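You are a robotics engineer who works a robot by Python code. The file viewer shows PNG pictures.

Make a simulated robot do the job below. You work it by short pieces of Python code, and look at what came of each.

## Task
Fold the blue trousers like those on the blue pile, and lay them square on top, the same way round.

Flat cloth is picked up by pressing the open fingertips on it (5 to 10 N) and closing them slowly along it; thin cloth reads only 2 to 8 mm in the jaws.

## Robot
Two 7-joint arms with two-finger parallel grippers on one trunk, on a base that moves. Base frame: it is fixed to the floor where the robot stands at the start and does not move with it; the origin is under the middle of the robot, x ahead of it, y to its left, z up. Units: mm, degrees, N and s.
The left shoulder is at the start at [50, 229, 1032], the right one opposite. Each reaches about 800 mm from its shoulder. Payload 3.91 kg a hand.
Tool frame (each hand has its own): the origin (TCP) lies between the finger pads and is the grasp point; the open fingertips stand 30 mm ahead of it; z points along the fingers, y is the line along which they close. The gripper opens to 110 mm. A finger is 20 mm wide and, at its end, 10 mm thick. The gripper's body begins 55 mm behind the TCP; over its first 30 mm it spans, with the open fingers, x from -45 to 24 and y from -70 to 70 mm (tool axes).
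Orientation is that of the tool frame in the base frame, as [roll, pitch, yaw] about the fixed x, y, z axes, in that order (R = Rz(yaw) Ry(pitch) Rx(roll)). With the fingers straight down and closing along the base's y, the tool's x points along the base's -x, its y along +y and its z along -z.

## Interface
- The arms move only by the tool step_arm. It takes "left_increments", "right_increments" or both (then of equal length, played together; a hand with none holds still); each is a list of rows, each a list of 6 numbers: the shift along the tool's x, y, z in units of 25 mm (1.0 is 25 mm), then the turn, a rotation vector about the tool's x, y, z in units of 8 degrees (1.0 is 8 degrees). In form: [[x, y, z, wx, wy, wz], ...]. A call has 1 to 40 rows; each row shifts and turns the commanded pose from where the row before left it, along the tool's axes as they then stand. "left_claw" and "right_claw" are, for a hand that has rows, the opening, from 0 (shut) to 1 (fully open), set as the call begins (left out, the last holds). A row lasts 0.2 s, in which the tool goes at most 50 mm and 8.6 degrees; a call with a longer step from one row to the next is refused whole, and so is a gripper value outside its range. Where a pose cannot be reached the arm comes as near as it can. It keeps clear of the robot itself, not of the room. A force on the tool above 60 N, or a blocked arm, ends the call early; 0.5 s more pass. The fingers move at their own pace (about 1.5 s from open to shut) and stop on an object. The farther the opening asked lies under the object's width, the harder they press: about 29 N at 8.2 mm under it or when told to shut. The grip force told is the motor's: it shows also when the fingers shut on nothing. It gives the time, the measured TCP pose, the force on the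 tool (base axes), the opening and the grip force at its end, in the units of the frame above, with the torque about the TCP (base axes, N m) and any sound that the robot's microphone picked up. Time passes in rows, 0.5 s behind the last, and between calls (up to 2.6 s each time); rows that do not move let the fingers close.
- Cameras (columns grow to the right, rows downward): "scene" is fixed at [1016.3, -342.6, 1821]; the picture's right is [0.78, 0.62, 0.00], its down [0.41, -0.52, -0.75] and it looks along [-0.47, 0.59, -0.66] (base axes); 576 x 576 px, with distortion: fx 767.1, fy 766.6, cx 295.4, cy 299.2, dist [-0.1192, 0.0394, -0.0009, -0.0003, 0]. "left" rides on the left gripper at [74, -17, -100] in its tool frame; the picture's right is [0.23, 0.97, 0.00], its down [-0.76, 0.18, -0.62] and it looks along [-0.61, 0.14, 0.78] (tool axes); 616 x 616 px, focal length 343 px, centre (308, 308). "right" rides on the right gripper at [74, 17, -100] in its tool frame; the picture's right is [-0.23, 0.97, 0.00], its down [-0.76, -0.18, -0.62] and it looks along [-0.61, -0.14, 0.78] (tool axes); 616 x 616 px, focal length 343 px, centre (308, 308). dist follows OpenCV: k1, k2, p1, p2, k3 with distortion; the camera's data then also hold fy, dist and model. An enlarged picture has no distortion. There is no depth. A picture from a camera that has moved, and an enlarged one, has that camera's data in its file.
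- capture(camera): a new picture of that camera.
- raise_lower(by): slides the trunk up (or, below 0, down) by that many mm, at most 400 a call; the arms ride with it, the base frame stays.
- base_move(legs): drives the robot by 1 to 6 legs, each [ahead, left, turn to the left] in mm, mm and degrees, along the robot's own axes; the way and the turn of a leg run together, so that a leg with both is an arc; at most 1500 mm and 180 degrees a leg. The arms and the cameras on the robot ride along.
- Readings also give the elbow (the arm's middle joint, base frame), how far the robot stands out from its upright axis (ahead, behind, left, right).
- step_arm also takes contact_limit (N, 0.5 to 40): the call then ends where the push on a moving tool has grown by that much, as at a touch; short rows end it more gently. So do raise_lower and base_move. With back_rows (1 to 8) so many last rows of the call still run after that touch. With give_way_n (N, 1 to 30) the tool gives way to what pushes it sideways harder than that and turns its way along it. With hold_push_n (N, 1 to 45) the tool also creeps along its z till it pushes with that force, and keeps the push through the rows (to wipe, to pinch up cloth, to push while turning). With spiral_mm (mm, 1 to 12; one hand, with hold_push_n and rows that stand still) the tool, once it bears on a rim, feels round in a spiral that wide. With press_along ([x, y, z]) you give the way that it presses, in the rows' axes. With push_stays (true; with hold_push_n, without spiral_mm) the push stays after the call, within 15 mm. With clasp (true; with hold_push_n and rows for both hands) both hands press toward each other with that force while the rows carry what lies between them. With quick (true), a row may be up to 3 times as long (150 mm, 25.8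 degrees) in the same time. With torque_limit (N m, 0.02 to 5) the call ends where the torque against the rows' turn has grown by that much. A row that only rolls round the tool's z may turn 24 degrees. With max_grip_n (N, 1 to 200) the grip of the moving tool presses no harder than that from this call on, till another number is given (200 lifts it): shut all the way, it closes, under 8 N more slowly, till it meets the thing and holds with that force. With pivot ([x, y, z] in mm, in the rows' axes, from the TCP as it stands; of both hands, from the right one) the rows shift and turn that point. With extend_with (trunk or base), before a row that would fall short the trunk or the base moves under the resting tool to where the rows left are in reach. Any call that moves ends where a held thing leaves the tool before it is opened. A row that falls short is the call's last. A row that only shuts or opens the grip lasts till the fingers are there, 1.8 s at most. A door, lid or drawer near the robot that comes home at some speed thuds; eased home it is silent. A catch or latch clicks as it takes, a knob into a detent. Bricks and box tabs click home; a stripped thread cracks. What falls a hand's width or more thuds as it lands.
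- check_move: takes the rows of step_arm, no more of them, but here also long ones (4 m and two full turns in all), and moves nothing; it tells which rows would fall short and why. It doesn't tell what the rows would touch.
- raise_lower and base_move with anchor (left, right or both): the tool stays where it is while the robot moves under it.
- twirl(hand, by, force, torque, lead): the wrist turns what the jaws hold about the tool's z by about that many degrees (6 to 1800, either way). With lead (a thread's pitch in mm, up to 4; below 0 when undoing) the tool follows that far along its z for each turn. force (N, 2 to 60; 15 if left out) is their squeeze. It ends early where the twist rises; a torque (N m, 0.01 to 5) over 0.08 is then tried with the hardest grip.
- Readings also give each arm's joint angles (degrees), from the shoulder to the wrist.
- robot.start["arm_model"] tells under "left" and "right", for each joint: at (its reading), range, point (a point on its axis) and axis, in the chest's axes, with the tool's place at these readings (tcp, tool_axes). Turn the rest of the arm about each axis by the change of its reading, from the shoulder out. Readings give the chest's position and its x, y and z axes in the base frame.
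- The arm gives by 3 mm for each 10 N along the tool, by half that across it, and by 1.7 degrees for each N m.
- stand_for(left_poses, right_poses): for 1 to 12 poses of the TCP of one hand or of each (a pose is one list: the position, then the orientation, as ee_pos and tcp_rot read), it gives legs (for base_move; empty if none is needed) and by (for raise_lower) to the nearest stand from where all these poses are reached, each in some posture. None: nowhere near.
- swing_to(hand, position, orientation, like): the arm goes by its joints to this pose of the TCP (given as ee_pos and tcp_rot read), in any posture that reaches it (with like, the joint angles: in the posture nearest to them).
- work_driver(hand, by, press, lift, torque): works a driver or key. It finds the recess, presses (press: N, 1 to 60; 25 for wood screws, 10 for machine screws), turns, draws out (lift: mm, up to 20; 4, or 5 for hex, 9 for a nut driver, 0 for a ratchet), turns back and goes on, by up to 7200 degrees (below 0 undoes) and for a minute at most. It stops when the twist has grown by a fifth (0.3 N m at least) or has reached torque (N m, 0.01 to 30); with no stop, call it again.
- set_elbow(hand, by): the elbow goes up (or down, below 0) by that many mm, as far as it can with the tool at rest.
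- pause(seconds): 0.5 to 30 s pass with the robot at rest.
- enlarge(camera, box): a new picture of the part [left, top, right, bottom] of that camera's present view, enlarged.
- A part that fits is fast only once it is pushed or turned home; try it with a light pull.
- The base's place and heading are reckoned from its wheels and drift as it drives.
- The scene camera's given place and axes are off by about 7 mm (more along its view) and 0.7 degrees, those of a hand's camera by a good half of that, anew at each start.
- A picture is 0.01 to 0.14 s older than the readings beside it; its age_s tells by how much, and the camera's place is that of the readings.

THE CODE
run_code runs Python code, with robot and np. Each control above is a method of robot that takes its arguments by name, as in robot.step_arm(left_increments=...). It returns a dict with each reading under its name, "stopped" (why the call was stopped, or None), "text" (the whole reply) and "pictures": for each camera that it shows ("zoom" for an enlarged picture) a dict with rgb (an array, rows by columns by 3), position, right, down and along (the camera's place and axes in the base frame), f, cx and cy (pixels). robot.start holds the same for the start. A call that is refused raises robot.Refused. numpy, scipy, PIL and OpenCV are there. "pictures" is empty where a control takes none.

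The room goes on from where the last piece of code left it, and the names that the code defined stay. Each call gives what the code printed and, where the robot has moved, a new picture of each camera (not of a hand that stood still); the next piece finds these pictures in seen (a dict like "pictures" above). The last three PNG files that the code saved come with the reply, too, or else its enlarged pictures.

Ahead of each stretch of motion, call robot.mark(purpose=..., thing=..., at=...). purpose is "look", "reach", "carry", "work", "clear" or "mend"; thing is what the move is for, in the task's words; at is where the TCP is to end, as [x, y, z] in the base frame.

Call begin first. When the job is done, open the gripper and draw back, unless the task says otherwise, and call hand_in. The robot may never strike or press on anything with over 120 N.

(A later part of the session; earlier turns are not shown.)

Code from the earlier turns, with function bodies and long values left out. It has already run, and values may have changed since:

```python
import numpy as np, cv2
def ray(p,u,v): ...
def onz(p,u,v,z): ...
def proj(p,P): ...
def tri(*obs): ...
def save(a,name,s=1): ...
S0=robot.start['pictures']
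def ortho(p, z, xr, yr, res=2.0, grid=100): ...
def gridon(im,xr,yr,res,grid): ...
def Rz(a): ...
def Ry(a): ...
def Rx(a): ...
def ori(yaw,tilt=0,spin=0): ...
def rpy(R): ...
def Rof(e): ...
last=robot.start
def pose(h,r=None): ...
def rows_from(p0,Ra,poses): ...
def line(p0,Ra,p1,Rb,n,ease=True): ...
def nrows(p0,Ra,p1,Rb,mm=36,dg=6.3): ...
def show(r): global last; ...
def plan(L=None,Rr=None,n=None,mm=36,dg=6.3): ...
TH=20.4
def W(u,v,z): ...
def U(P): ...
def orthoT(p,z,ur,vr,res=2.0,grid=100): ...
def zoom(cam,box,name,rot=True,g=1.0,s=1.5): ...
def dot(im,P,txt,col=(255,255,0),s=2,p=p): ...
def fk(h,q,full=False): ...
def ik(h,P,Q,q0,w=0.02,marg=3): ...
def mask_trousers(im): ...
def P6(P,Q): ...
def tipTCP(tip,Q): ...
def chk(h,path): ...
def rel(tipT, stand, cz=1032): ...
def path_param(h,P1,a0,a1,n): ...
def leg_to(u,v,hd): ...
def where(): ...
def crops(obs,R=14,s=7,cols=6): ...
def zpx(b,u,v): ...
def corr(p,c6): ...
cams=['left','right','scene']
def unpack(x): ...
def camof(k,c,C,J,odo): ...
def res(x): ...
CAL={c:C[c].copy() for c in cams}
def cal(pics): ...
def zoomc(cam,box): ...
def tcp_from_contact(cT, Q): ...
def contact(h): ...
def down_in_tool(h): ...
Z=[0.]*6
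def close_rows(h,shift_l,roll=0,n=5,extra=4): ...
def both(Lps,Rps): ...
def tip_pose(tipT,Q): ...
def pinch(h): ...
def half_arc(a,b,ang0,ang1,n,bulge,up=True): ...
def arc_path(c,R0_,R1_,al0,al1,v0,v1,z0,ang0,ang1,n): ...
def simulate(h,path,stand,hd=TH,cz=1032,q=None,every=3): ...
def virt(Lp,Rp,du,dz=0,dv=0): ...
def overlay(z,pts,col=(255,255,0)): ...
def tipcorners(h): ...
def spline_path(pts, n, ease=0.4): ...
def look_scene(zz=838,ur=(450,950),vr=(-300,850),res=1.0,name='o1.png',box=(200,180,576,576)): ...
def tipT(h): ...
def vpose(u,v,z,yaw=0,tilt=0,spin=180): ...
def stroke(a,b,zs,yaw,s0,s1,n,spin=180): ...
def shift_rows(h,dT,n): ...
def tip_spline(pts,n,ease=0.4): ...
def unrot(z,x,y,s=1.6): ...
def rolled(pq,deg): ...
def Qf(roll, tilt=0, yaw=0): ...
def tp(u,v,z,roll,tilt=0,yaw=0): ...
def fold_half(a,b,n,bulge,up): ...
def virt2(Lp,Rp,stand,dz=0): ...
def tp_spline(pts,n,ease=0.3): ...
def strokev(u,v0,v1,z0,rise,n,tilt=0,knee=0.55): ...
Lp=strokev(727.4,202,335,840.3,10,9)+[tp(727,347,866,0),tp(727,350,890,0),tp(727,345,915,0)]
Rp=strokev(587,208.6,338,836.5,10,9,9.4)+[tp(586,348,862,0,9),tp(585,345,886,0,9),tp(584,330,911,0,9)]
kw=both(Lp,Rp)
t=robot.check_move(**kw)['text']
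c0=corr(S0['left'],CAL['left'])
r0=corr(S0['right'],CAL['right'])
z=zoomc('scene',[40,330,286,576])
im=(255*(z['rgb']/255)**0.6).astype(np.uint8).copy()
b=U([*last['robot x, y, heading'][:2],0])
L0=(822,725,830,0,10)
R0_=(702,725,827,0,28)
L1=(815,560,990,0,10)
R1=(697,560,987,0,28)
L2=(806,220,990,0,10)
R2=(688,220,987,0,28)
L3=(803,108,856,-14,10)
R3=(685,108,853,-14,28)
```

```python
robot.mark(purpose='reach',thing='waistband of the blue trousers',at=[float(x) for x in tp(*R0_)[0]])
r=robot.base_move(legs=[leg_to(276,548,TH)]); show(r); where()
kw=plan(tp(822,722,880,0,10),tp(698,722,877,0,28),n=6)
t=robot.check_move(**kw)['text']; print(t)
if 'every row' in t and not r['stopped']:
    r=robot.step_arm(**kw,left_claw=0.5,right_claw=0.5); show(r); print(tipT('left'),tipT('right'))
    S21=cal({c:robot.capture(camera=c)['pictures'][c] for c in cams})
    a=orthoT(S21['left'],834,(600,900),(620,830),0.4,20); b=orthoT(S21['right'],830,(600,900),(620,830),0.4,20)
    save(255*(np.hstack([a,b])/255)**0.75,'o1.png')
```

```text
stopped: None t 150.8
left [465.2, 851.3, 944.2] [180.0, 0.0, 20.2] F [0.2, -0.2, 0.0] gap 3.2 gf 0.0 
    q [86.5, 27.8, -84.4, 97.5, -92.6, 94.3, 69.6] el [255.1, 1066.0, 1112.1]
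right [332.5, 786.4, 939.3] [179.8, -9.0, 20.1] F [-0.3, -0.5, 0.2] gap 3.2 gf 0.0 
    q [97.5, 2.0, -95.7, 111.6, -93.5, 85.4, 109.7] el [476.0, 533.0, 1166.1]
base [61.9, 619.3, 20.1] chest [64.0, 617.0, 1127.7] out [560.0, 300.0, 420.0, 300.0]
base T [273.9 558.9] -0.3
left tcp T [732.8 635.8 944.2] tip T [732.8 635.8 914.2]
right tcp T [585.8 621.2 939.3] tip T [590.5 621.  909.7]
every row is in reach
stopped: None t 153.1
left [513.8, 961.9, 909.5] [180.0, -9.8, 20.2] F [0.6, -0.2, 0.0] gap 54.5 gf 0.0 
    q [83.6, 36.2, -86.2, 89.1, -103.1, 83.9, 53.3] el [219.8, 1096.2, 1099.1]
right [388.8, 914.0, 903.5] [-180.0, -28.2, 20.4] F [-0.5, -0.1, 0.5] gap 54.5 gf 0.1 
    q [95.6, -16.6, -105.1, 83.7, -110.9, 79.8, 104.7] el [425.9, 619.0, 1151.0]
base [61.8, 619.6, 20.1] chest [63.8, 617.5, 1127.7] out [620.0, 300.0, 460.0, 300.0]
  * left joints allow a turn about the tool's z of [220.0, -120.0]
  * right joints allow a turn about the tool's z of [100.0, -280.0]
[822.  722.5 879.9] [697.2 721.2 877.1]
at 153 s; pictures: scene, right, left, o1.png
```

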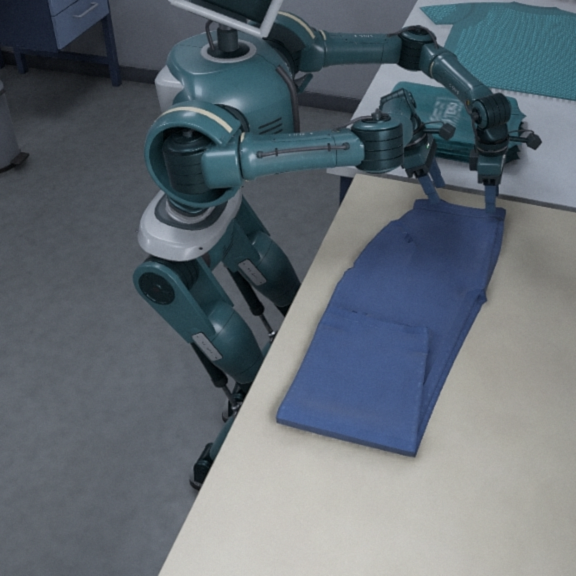

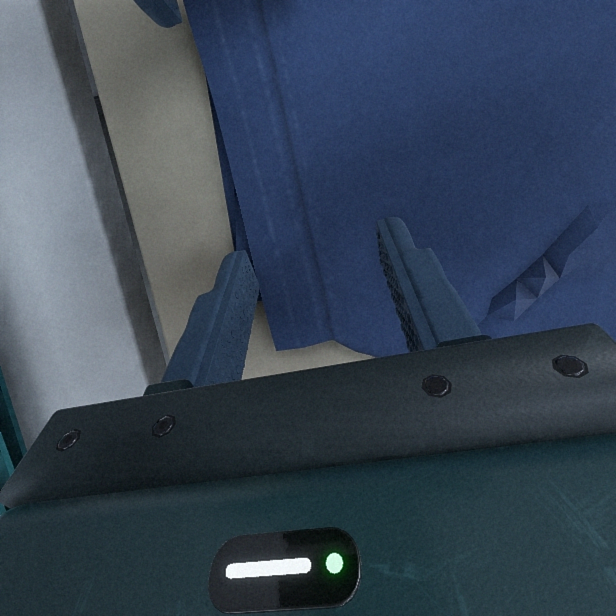

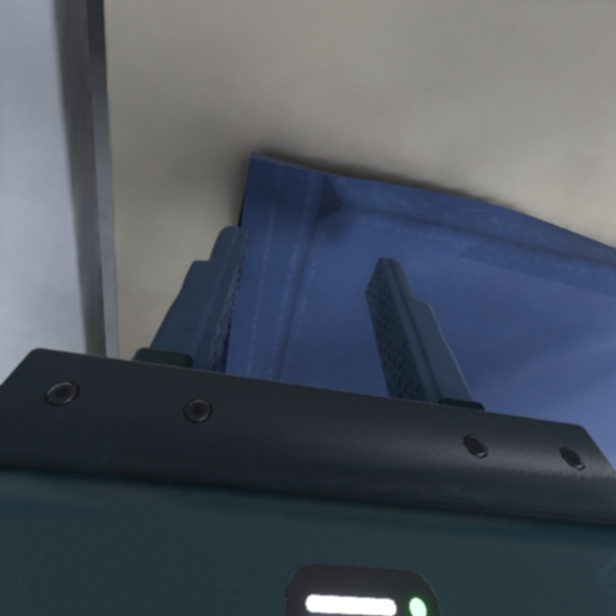

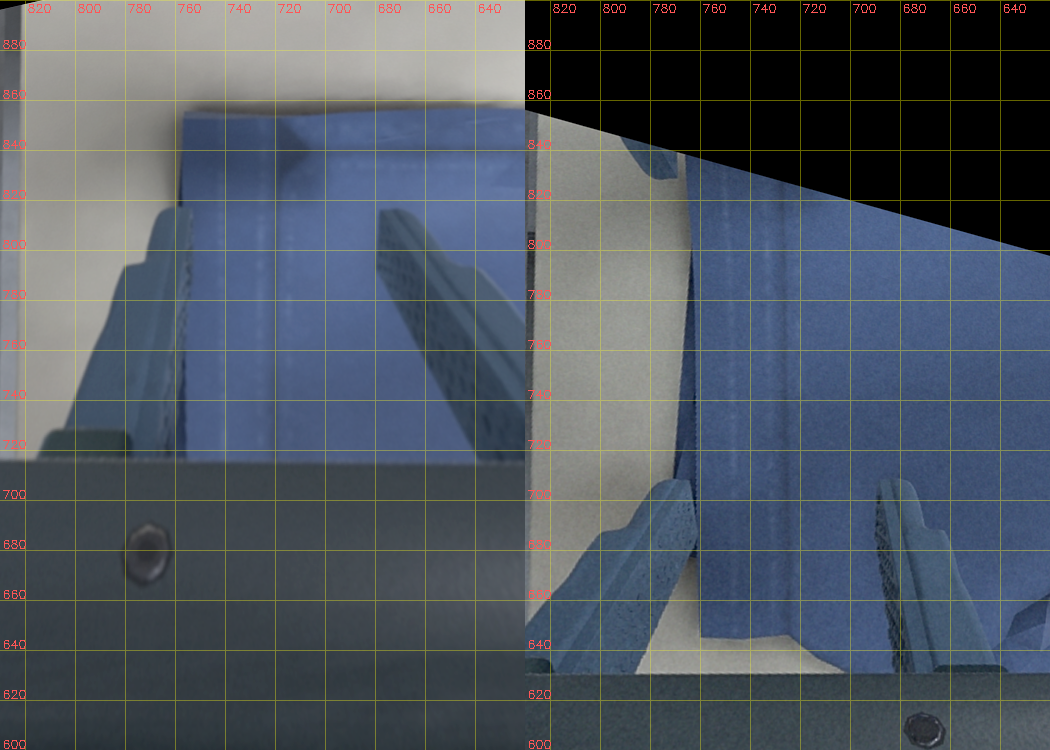

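```python
kw=plan(tp(829,717.5,836,0.7,10),tp(706,722,835,-0.6,28),n=3)
t=robot.check_move(**kw)['text']; print(t)
r=robot.step_arm(**kw); show(r)
pa=[float(x) for x in ori(TH,19,180).T@np.array([0,0,-1.])]
r=robot.step_arm(left_increments=[Z]*8,right_increments=[Z]*8,hold_push_n=9,press_along=pa); show(r); print(contact('left'),contact('right'), U(r['left_wrist_torque'])*100, U(r['right_wrist_torque'])*100, U(r['left_force']),U(r['right_force']))
```

```text
every row is in reach
stopped: None t 154.1
left [522.3, 959.9, 865.9] [179.5, -10.0, 20.4] F [0.3, -0.1, 0.6] gap 54.5 gf 0.0 
    q [79.3, 34.3, -87.7, 85.5, -106.1, 79.0, 52.7] el [225.0, 1089.1, 1078.8]
right [397.4, 918.4, 861.1] [-179.4, -28.0, 20.1] F [-0.4, -0.1, 0.4] gap 54.5 gf 0.0 
    q [90.9, -17.5, -109.3, 79.9, -114.4, 75.6, 104.7] el [424.0, 623.0, 1124.9]
base [61.8, 619.6, 20.1] chest [63.7, 617.5, 1127.7] out [620.0, 300.0, 450.0, 300.0]
  * left joints allow a turn about the tool's z of [220.0, -120.0]
  * right joints allow a turn about the tool's z of [90.0, -280.0]
stopped: None t 155.8
left [521.0, 959.4, 862.0] [179.2, -10.6, 20.8] F [0.4, 0.6, 9.4] gap 54.4 gf 0.1 
    q [78.7, 34.6, -87.8, 85.9, -106.9, 78.1, 53.4] el [222.9, 1088.9, 1076.0]
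right [398.1, 918.6, 855.0] [-179.1, -28.1, 20.0] F [-1.3, -1.4, 8.2] gap 54.5 gf 0.1 
    q [90.1, -17.5, -109.9, 79.4, -115.2, 74.9, 104.9] el [423.0, 623.0, 1121.1]
base [61.8, 619.6, 20.1] chest [62.5, 616.6, 1127.6] out [620.0, 300.0, 450.0, 300.0]
  * left joints allow a turn about the tool's z of [220.0, -120.0]
  * right joints allow a turn about the tool's z of [90.0, -280.0]
[818.4 717.2 830.7] [698.6 722.7 823.8] [-4.4 -0.5  0. ] [10.1 -1.6  1. ] [0.6 0.4 9.4] [-1.7 -0.9  8.2]
at 156 s; pictures: scene, right, left
```

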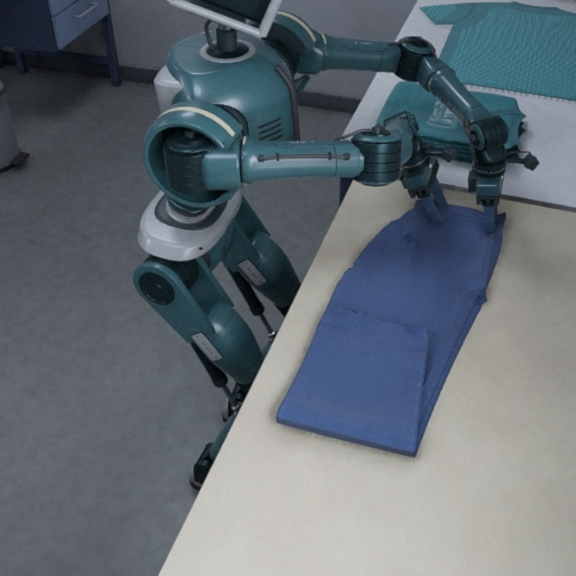

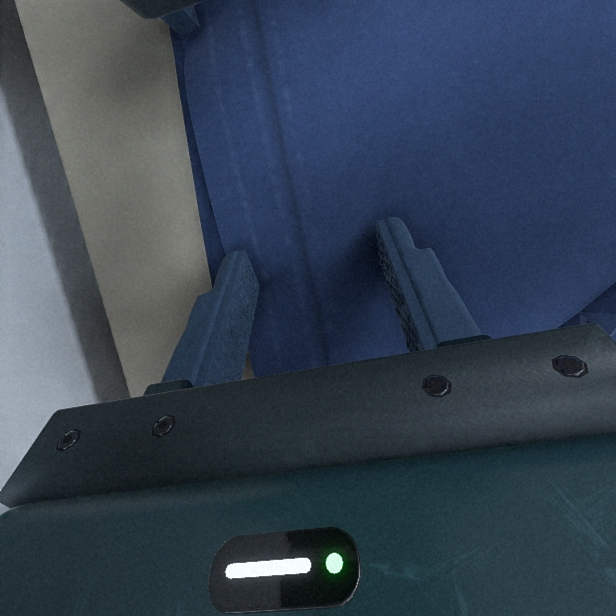

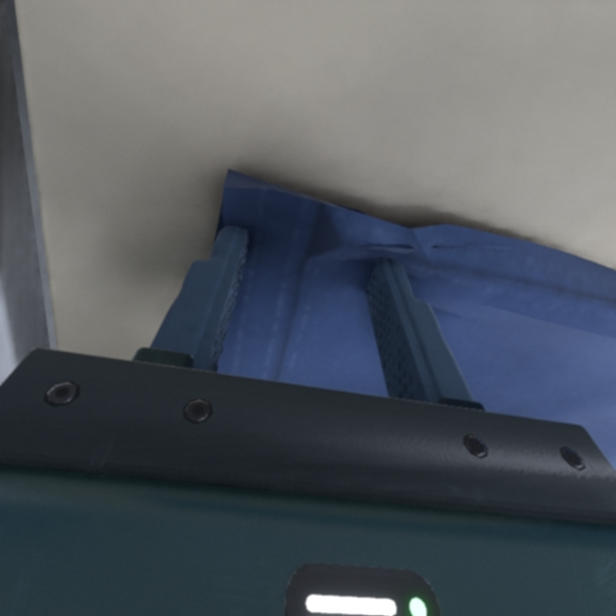

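```python
robot.mark(purpose='reach',thing='waistband of the blue trousers (pinch)',at=[float(x) for x in pose('right')[0]-W(0,19,0)])
r=robot.step_arm(left_increments=close_rows('left',-19,0,n=3,extra=4),right_increments=close_rows('right',-19,0.3,n=3,extra=4),left_claw=0,right_claw=0,hold_push_n=9,press_along=pa); show(r); print(tipT('left'),tipT('right'))
za=zoomc('left',[220,140,440,360]); zb=zoomc('right',[180,140,400,360]); save(255*(np.hstack([za['rgb'],zb['rgb']])/255)**0.65,'a.png')
```

```text
stopped: None t 157.7
left [527.4, 941.1, 861.9] [179.4, -10.2, 20.7] F [-2.5, -0.3, 9.3] gap 6.4 gf 23.7 
    q [78.8, 31.7, -87.8, 84.8, -107.1, 79.0, 55.0] el [235.1, 1079.1, 1074.9]
right [405.0, 901.8, 855.3] [-178.3, -28.4, 19.8] F [1.3, 2.2, 9.5] gap 9.4 gf 29.5 
    q [90.7, -13.8, -110.2, 84.5, -116.7, 74.3, 106.8] el [436.0, 607.0, 1124.0]
base [61.8, 619.6, 20.1] chest [62.4, 616.8, 1127.6] out [620.0, 300.0, 440.0, 300.0]
  * left joints allow a turn about the tool's z of [230.0, -120.0]
  * right joints allow a turn about the tool's z of [90.0, -280.0]
[827.7 698.  832.4] [708.2 704.8 828.9]
at 158 s; pictures: scene, right, left, a.png
```

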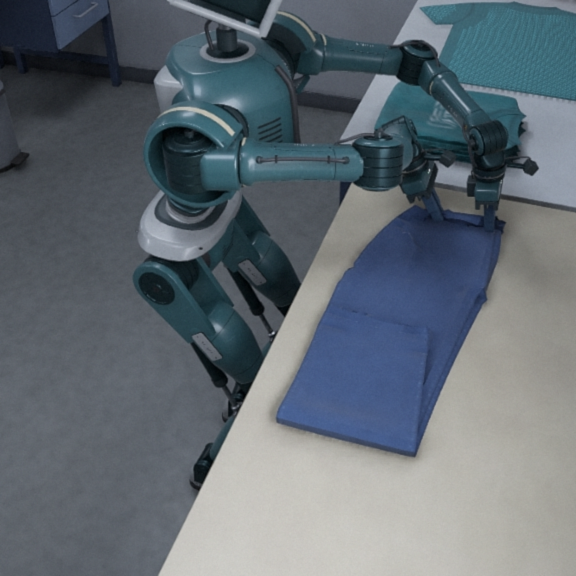

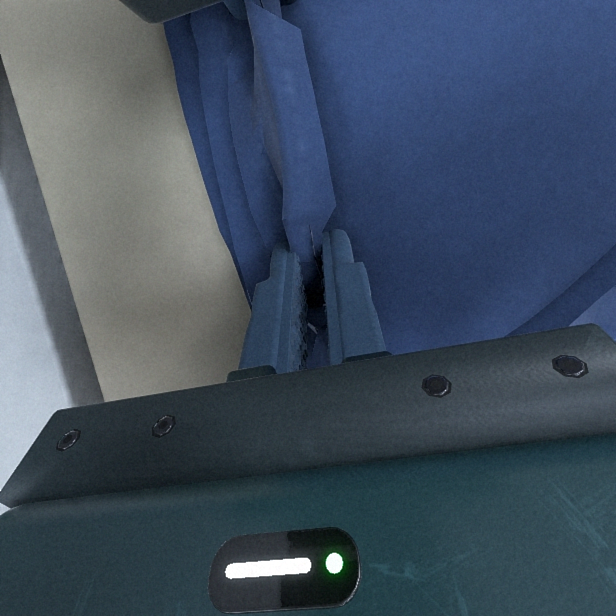

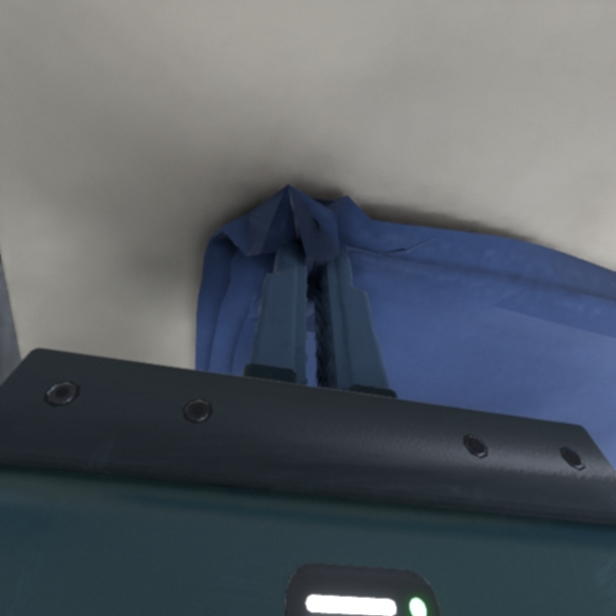

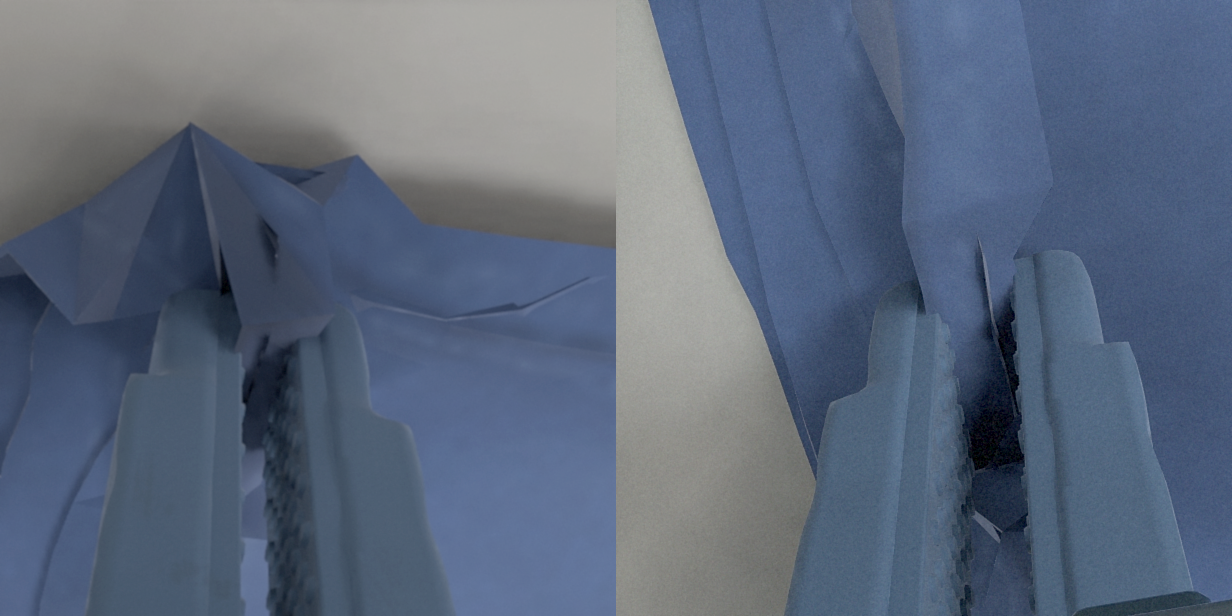

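```python
tl=tipT('left'); tr=tipT('right')
L1=(823,552,995,0,10); R1=(703,556,992,0,28)
kw=both(fold_half((*tl,0.7,10),L1,11,0.2,True),fold_half((*tr,-1,28),R1,11,0.2,True))
t=robot.check_move(**kw)['text']; print(t)
if 'every row' in t:
    robot.mark(purpose='work',thing='fold the waist of the blue trousers over the hems',at=[float(x) for x in tp(700,110,855,-14,28)[0]])
    r=robot.step_arm(**kw); show(r); print(tipT('left'),tipT('right'))
    za=zoomc('scene',[330,130,550,350]); save(overlay(za,tipcorners('left')+tipcorners('right')),'a.png',1.8)
```

```text
every row is in reach
stopped: None t 160.3
left [572.5, 801.3, 1019.8] [-179.9, -9.7, 20.2] F [-3.1, -1.4, -0.4] gap 6.1 gf 21.8 
    q [94.0, 8.1, -81.1, 71.0, -98.0, 95.9, 62.3] el [314.1, 978.2, 1153.1]
right [453.4, 762.1, 1016.0] [179.3, -27.4, 20.7] F [2.8, 1.3, -0.6] gap 6.8 gf 22.9 
    q [109.3, 15.6, -97.4, 113.7, -101.0, 84.9, 98.4] el [480.9, 457.1, 1226.1]
base [61.8, 619.6, 20.1] chest [63.8, 617.6, 1128.6] out [620.0, 300.0, 320.0, 350.0]
  * left joints allow a turn about the tool's z of [230.0, -110.0]
  * right joints allow a turn about the tool's z of [80.0, -270.0]
[821.  551.5 990.2] [704.4 556.  989.4]
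at 160 s; pictures: scene, right, left, a.png
```

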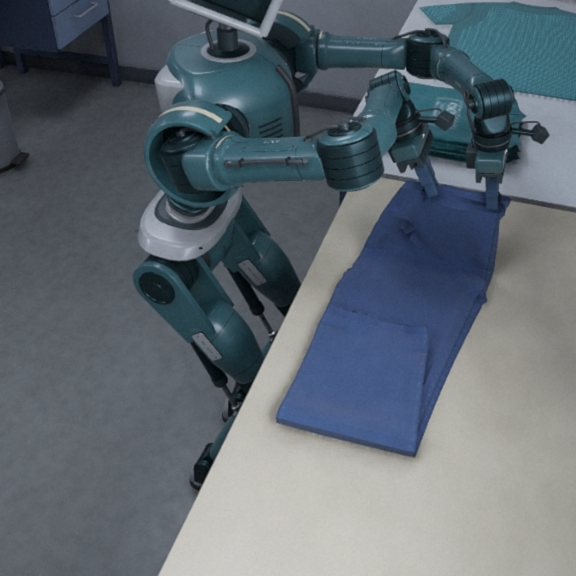

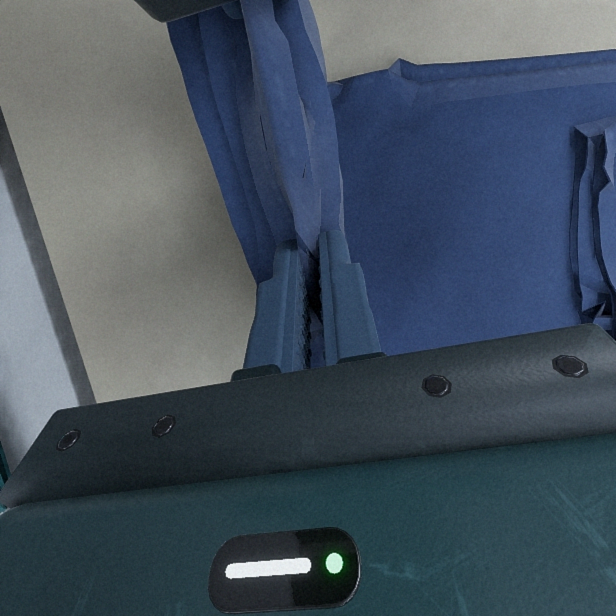

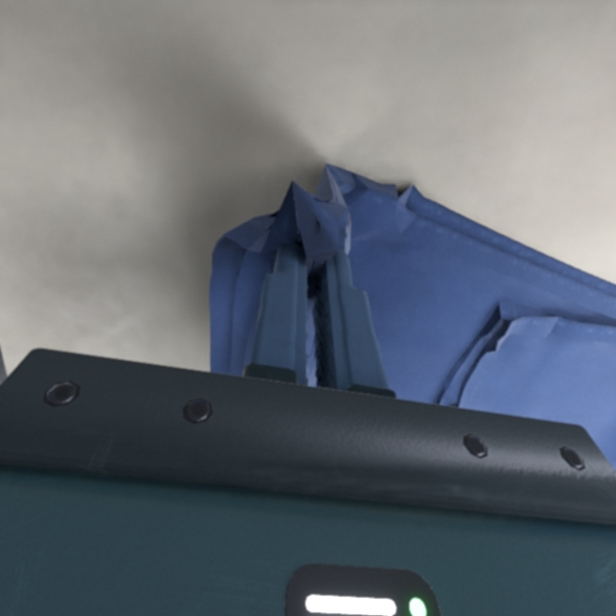

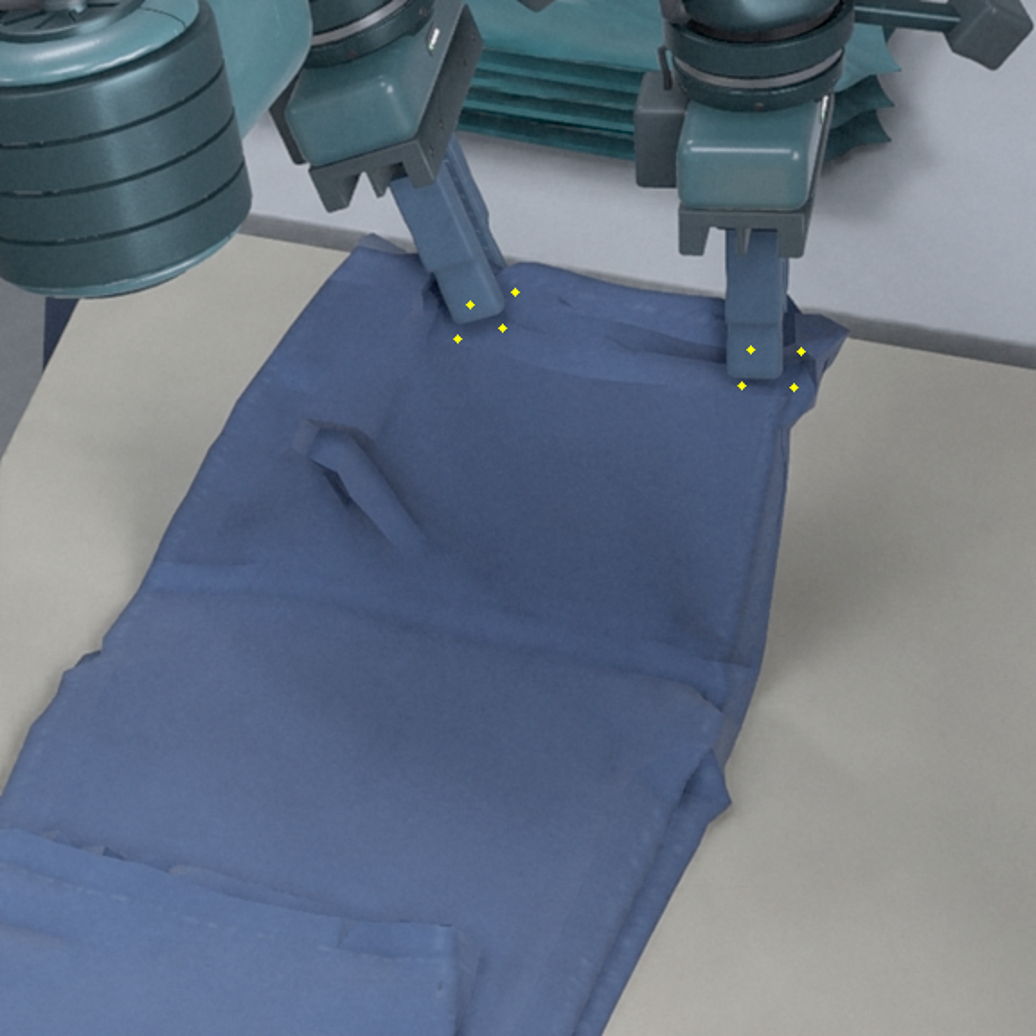

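```python
r=robot.base_move(legs=[leg_to(276,232,TH)]); show(r); where()
za=zoomc('scene',[280,200,520,440]); save(overlay(za,tipcorners('left')+tipcorners('right')),'a.png',1.8)
```

```text
stopped: None t 164.4
left [689.0, 498.7, 1020.0] [-179.9, -9.7, 20.8] F [-3.3, -1.4, -0.4] gap 6.1 gf 22.8 
    q [94.1, 8.2, -81.1, 71.1, -98.0, 95.9, 62.3] el [429.0, 673.0, 1153.0]
right [570.2, 458.0, 1015.7] [179.4, -27.5, 21.2] F [2.9, 1.6, -0.6] gap 6.8 gf 23.5 
    q [109.3, 15.7, -97.4, 113.8, -101.2, 84.8, 98.6] el [601.0, 153.0, 1226.1]
base [185.2, 309.7, 20.4] chest [181.9, 309.5, 1128.5] out [620.0, 300.0, 320.0, 350.0]
base T [281.5 225.7] 0.0
left tcp T [ 819.6  227.3 1020. ] tip T [824.7 227.3 990.4]
right tcp T [ 694.1  230.5 1015.7] tip T [707.9 230.4 989.1]
at 165 s; pictures: scene, right, left, a.png
```

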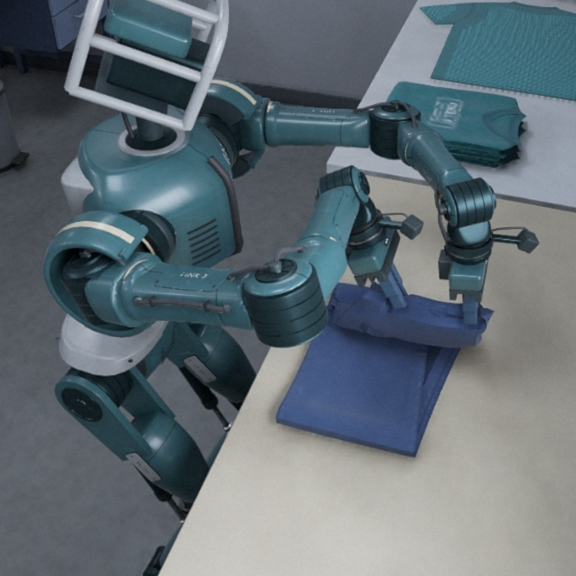

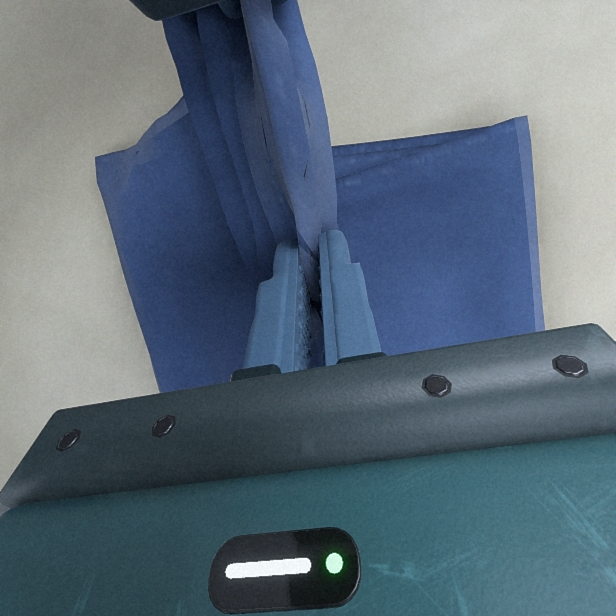

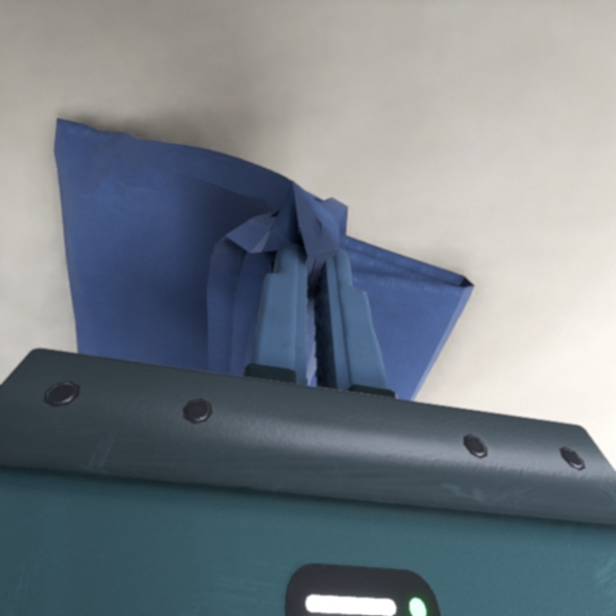

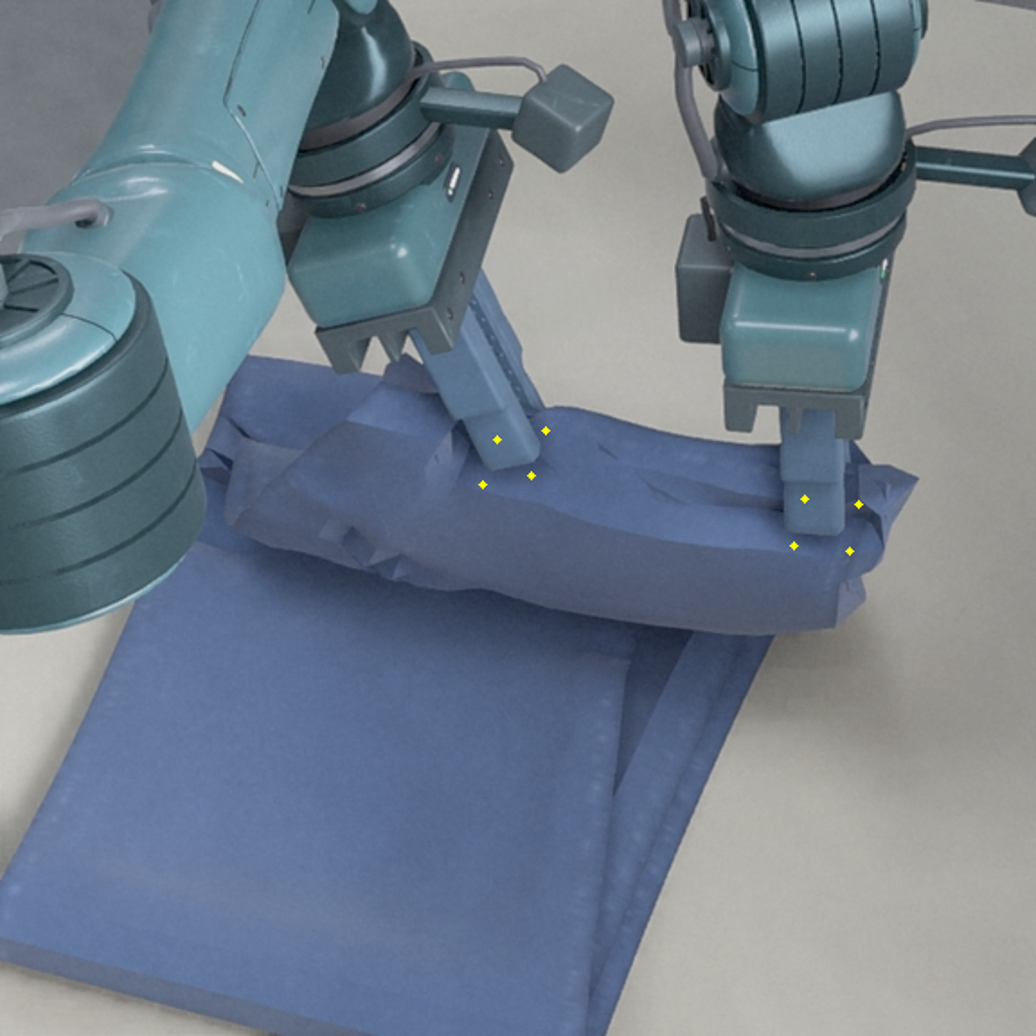

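```python
S22=cal(seen)
a=orthoT(S22['left'],842,(520,900),(0,460),0.8,20); b=orthoT(S22['right'],838,(520,900),(0,460),0.8,20)
save(255*(np.hstack([a,b])/255)**0.7,'o1.png')
```

```text
at 165 s; pictures: o1.png
```

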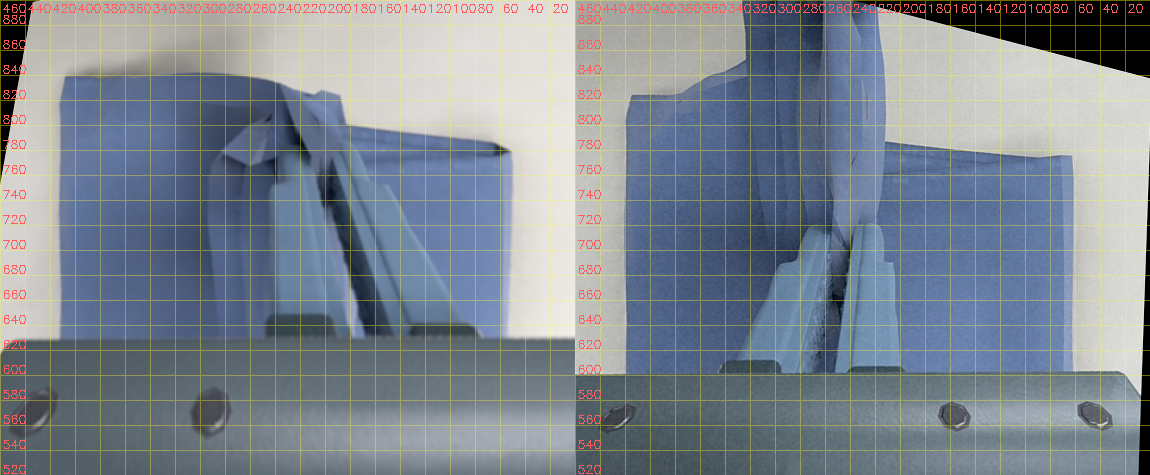

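```python
tl=tipT('left'); tr=tipT('right')
L3=(819,106,860,-14,10); R3=(704,110,858,-14,28)
kw=both(fold_half((*tl,0,10),L3,10,0.2,False),fold_half((*tr,0,27.5),R3,10,0.2,False))
t=robot.check_move(**kw)['text']; print(t)
if 'every row' in t:
    r=robot.step_arm(**kw); show(r); print(tipT('left'),tipT('right'))
    za=zoomc('scene',[250,250,500,500]); save(overlay(za,[]),'a.png',1.8)
    look_scene(zz=842,vr=(-100,550),res=0.7)
```

```text
left hand would fall short: row 9, 10 (row 9: joint 2 at its end (1 is at the shoulder); short by 10.0 mm and 1.0 degrees; no clear posture reaches the last pose from here; it does with the base 0.0 mm ahead and -100.0 to the left and the trunk moved by -150.0; with extend_with the robot looks for a place from which the rows are in reach)
at 165 s; pictures: scene
```

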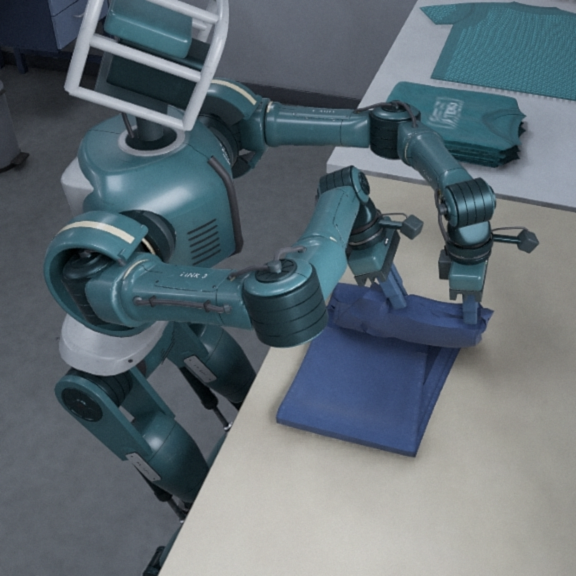

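```python
r=robot.base_move(legs=[leg_to(280,105,TH)],anchor='both'); show(r); where()
tl=tipT('left'); tr=tipT('right')
L3=(819,106,860,-20,10); R3=(704,110,858,-20,28)
kw=both(fold_half((*tl,0,10),L3,10,0.2,False),fold_half((*tr,0,27.5),R3,10,0.2,False))
t=robot.check_move(**kw)['text']; print(t)
if 'every row' in t:
    r=robot.step_arm(**kw); show(r); print(tipT('left'),tipT('right'))
    za=zoomc('scene',[250,250,500,500]); save(overlay(za,tipcorners('left')+tipcorners('right')),'a.png',1.8)
    look_scene(zz=842,vr=(-100,550),res=0.7)
```

```text
stopped: None t 167.6
left [690.7, 492.0, 1020.1] [-179.8, -9.8, 20.5] F [-0.8, -0.7, -0.6] gap 6.1 gf 22.3 
    q [92.9, 27.6, -79.9, 84.3, -97.0, 96.4, 56.0] el [413.1, 640.0, 1145.8]
right [572.5, 451.9, 1015.3] [179.3, -27.4, 21.0] F [0.4, 0.2, -0.7] gap 6.8 gf 24.1 
    q [107.5, -6.5, -95.5, 91.5, -100.0, 86.3, 98.3] el [605.0, 146.9, 1218.0]
base [227.3, 192.8, 20.4] chest [223.9, 191.4, 1128.5] out [620.0, 300.0, 420.0, 300.0]
base T [280.2 101.5] 0.0
left tcp T [ 818.9  220.4 1020.1] tip T [824.  220.5 990.5]
right tcp T [ 694.1  224.  1015.3] tip T [707.9 223.8 988.7]
every row is in reach
stopped: None t 170.0
left [728.6, 373.6, 888.4] [-159.9, -9.4, 17.1] F [-1.3, 0.0, -0.3] gap 5.9 gf 21.8 
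    q [85.1, -3.2, -95.3, 60.9, -109.5, 96.7, 62.9] el [491.9, 495.9, 1100.0]
right [610.7, 335.8, 883.2] [-157.7, -25.9, 10.1] F [0.4, 0.7, 0.7] gap 6.7 gf 23.1 
    q [89.5, 25.8, -107.2, 120.9, -133.2, 63.3, 113.8] el [660.9, -16.2, 1120.1]
base [227.3, 192.9, 20.4] chest [223.6, 191.9, 1128.5] out [620.0, 300.0, 300.0, 410.0]
  * left joints allow a turn about the tool's z of [230.0, -110.0]
  * right joints allow a turn about the tool's z of [110.0, -340.0]
[818.3 106.2 860.6] [703.4 110.9 858.2]
at 170 s; pictures: scene, right, left, a.png, o1.png
```

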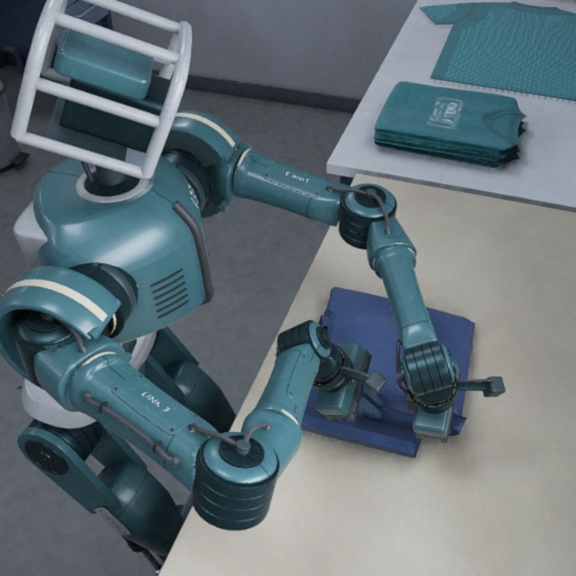

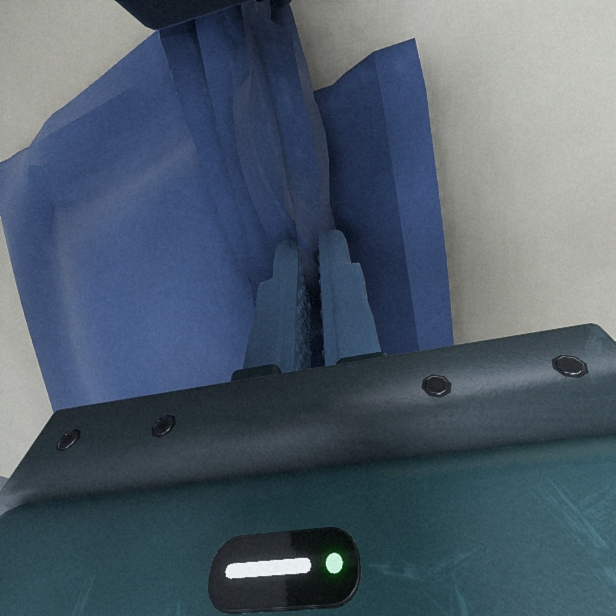

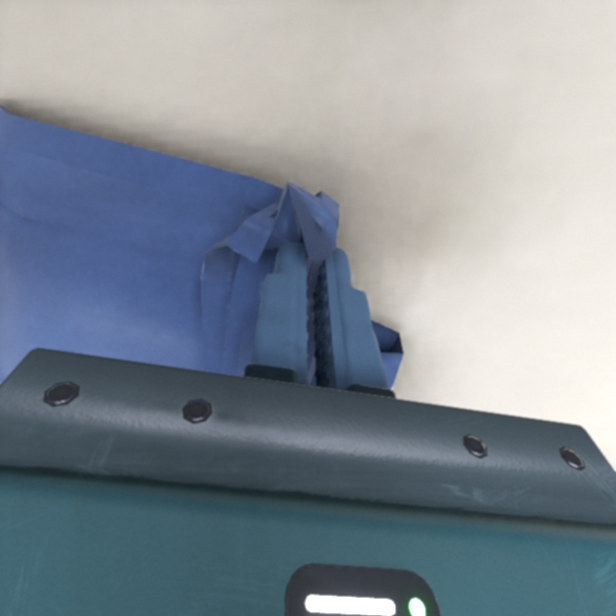

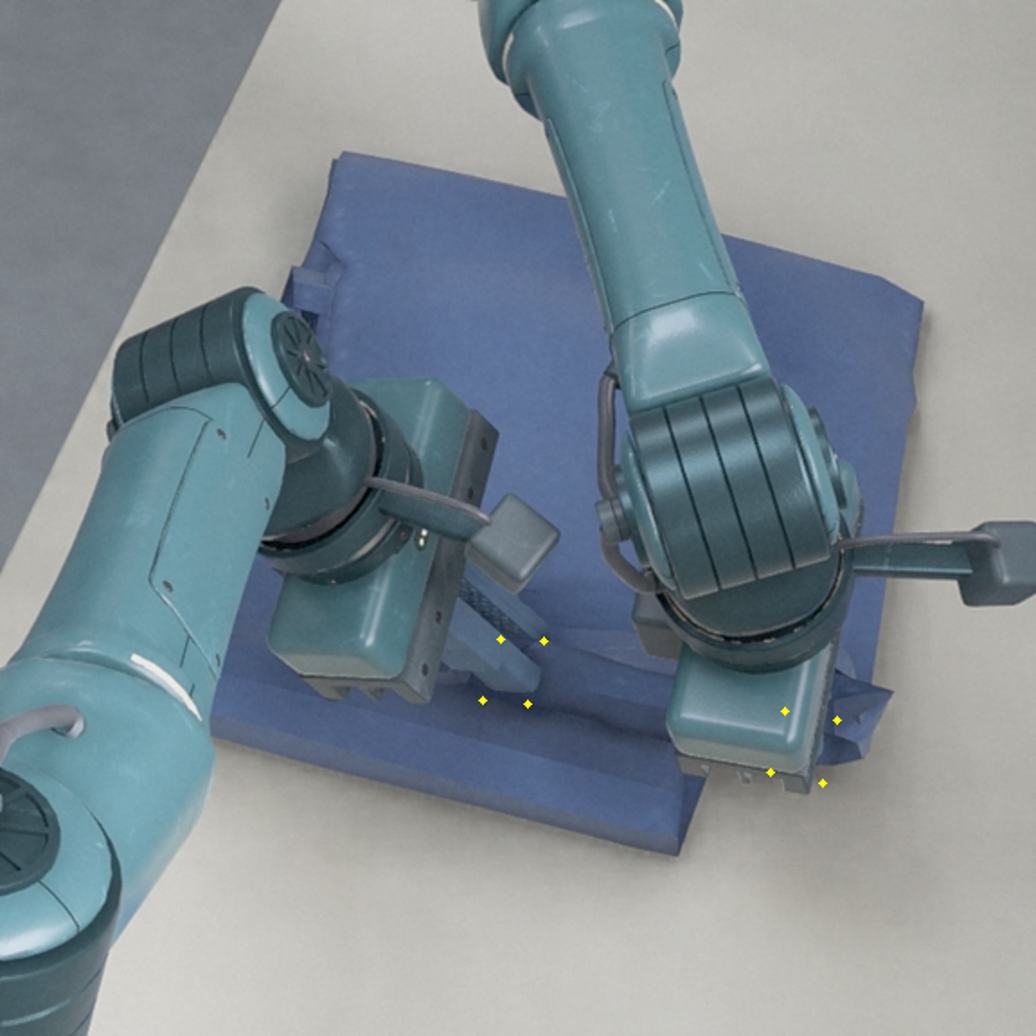

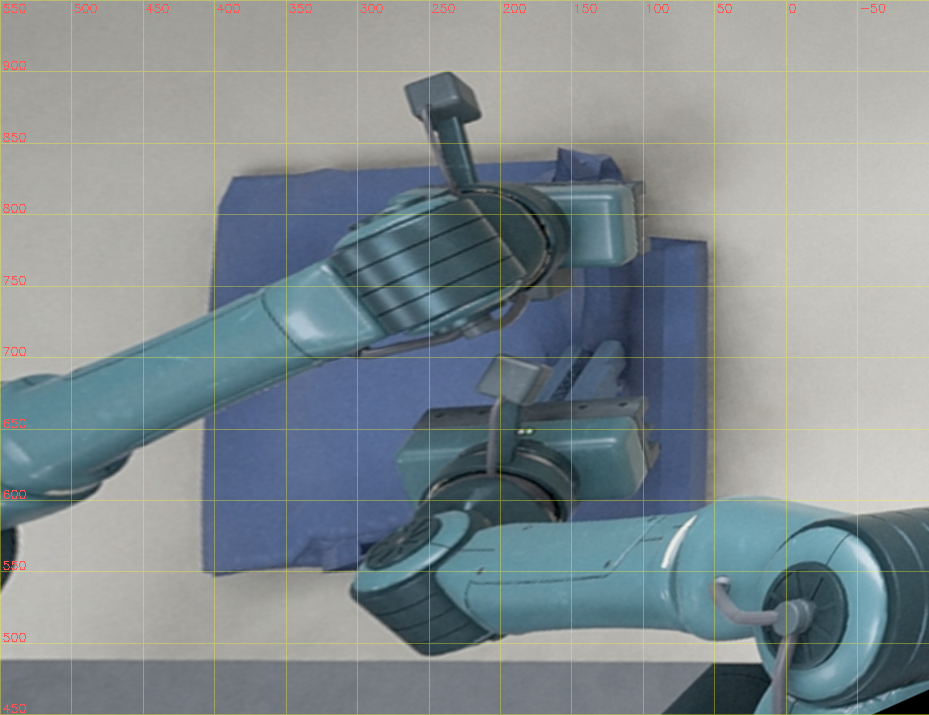

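```python
tl=tipT('left'); tr=tipT('right')
kw=both([tp(818,98,859,-20,10),tp(818,91,857,-20,10)],[tp(703.5,102,857,-20,28),tp(703.5,93,856,-20,28)])
r=robot.step_arm(**kw); show(r)
tl=tipT('left'); tr=tipT('right'); n=10
Lp=[pose('left')]+tp_spline([(*tl,-20,10),(817,82,880,-18,9),(816,100,908,-10,6),(814,160,905,-3,2),(812,190,885,0,0)],n)
Rp=[pose('right')]+tp_spline([(*tr,-20,28),(695,85,879,-18,27),(690,102,907,-10,22),(684,162,904,-3,16),(680,192,884,0,13)],n)
kw=both(Lp,Rp); t=robot.check_move(**kw)['text']; print(t)
if 'every row' in t:
    robot.mark(purpose='clear',thing='waistband of the blue trousers',at=[float(x) for x in Rp[-1][0]])
    r=robot.step_arm(**kw,left_claw=0.3,right_claw=0.3); show(r); print(tipT('left'),tipT('right'))
    za=zoomc('scene',[250,250,500,500]); save(overlay(za,[]),'a.png',1.8)
    S23=cal({c:robot.capture(camera=c)['pictures'][c] for c in cams})
    a=orthoT(S23['left'],846,(560,880),(20,300),0.5,20); b=orthoT(S23['right'],842,(560,880),(20,300),0.5,20)
    save(255*(np.hstack([a,b])/255)**0.7,'o1.png')
```

```text
stopped: None t 170.8
left [733.7, 359.5, 884.5] [-159.9, -9.3, 17.1] F [-0.9, 0.0, -0.4] gap 5.9 gf 21.3 
    q [84.6, -6.3, -95.4, 57.1, -109.6, 96.3, 62.3] el [494.9, 479.2, 1098.1]
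right [617.1, 318.8, 881.2] [-157.4, -26.4, 9.9] F [0.1, 1.3, 0.6] gap 6.7 gf 23.2 
    q [89.2, 29.5, -107.8, 123.0, -134.9, 62.3, 112.8] el [658.9, -36.1, 1118.0]
base [227.3, 192.9, 20.4] chest [223.7, 191.6, 1128.5] out [620.0, 300.0, 300.0, 430.0]
  * left joints allow a turn about the tool's z of [230.0, -110.0]
  * right joints allow a turn about the tool's z of [110.0, -330.0]
every row is in reach
stopped: None t 174.0
left [695.5, 461.0, 914.9] [-179.9, -0.1, 20.2] F [0.3, -0.3, -0.1] gap 32.9 gf 0.1 
    q [82.8, 20.8, -83.1, 75.8, -97.7, 92.5, 54.3] el [436.1, 611.9, 1094.0]
right [563.7, 414.6, 912.2] [179.8, -12.9, 20.5] F [-0.2, -0.4, 0.4] gap 32.8 gf 0.0 
    q [96.2, -1.2, -101.5, 94.7, -97.7, 79.4, 97.1] el [630.2, 126.0, 1158.2]
base [227.3, 192.9, 20.4] chest [223.8, 191.6, 1129.2] out [640.0, 300.0, 390.0, 300.0]
  * left joints allow a turn about the tool's z of [220.0, -120.0]
  * right joints allow a turn about the tool's z of [90.0, -270.0]
[812.6 189.7 884.9] [679.6 192.  883. ]
at 174 s; pictures: scene, right, left, a.png, o1.png
```

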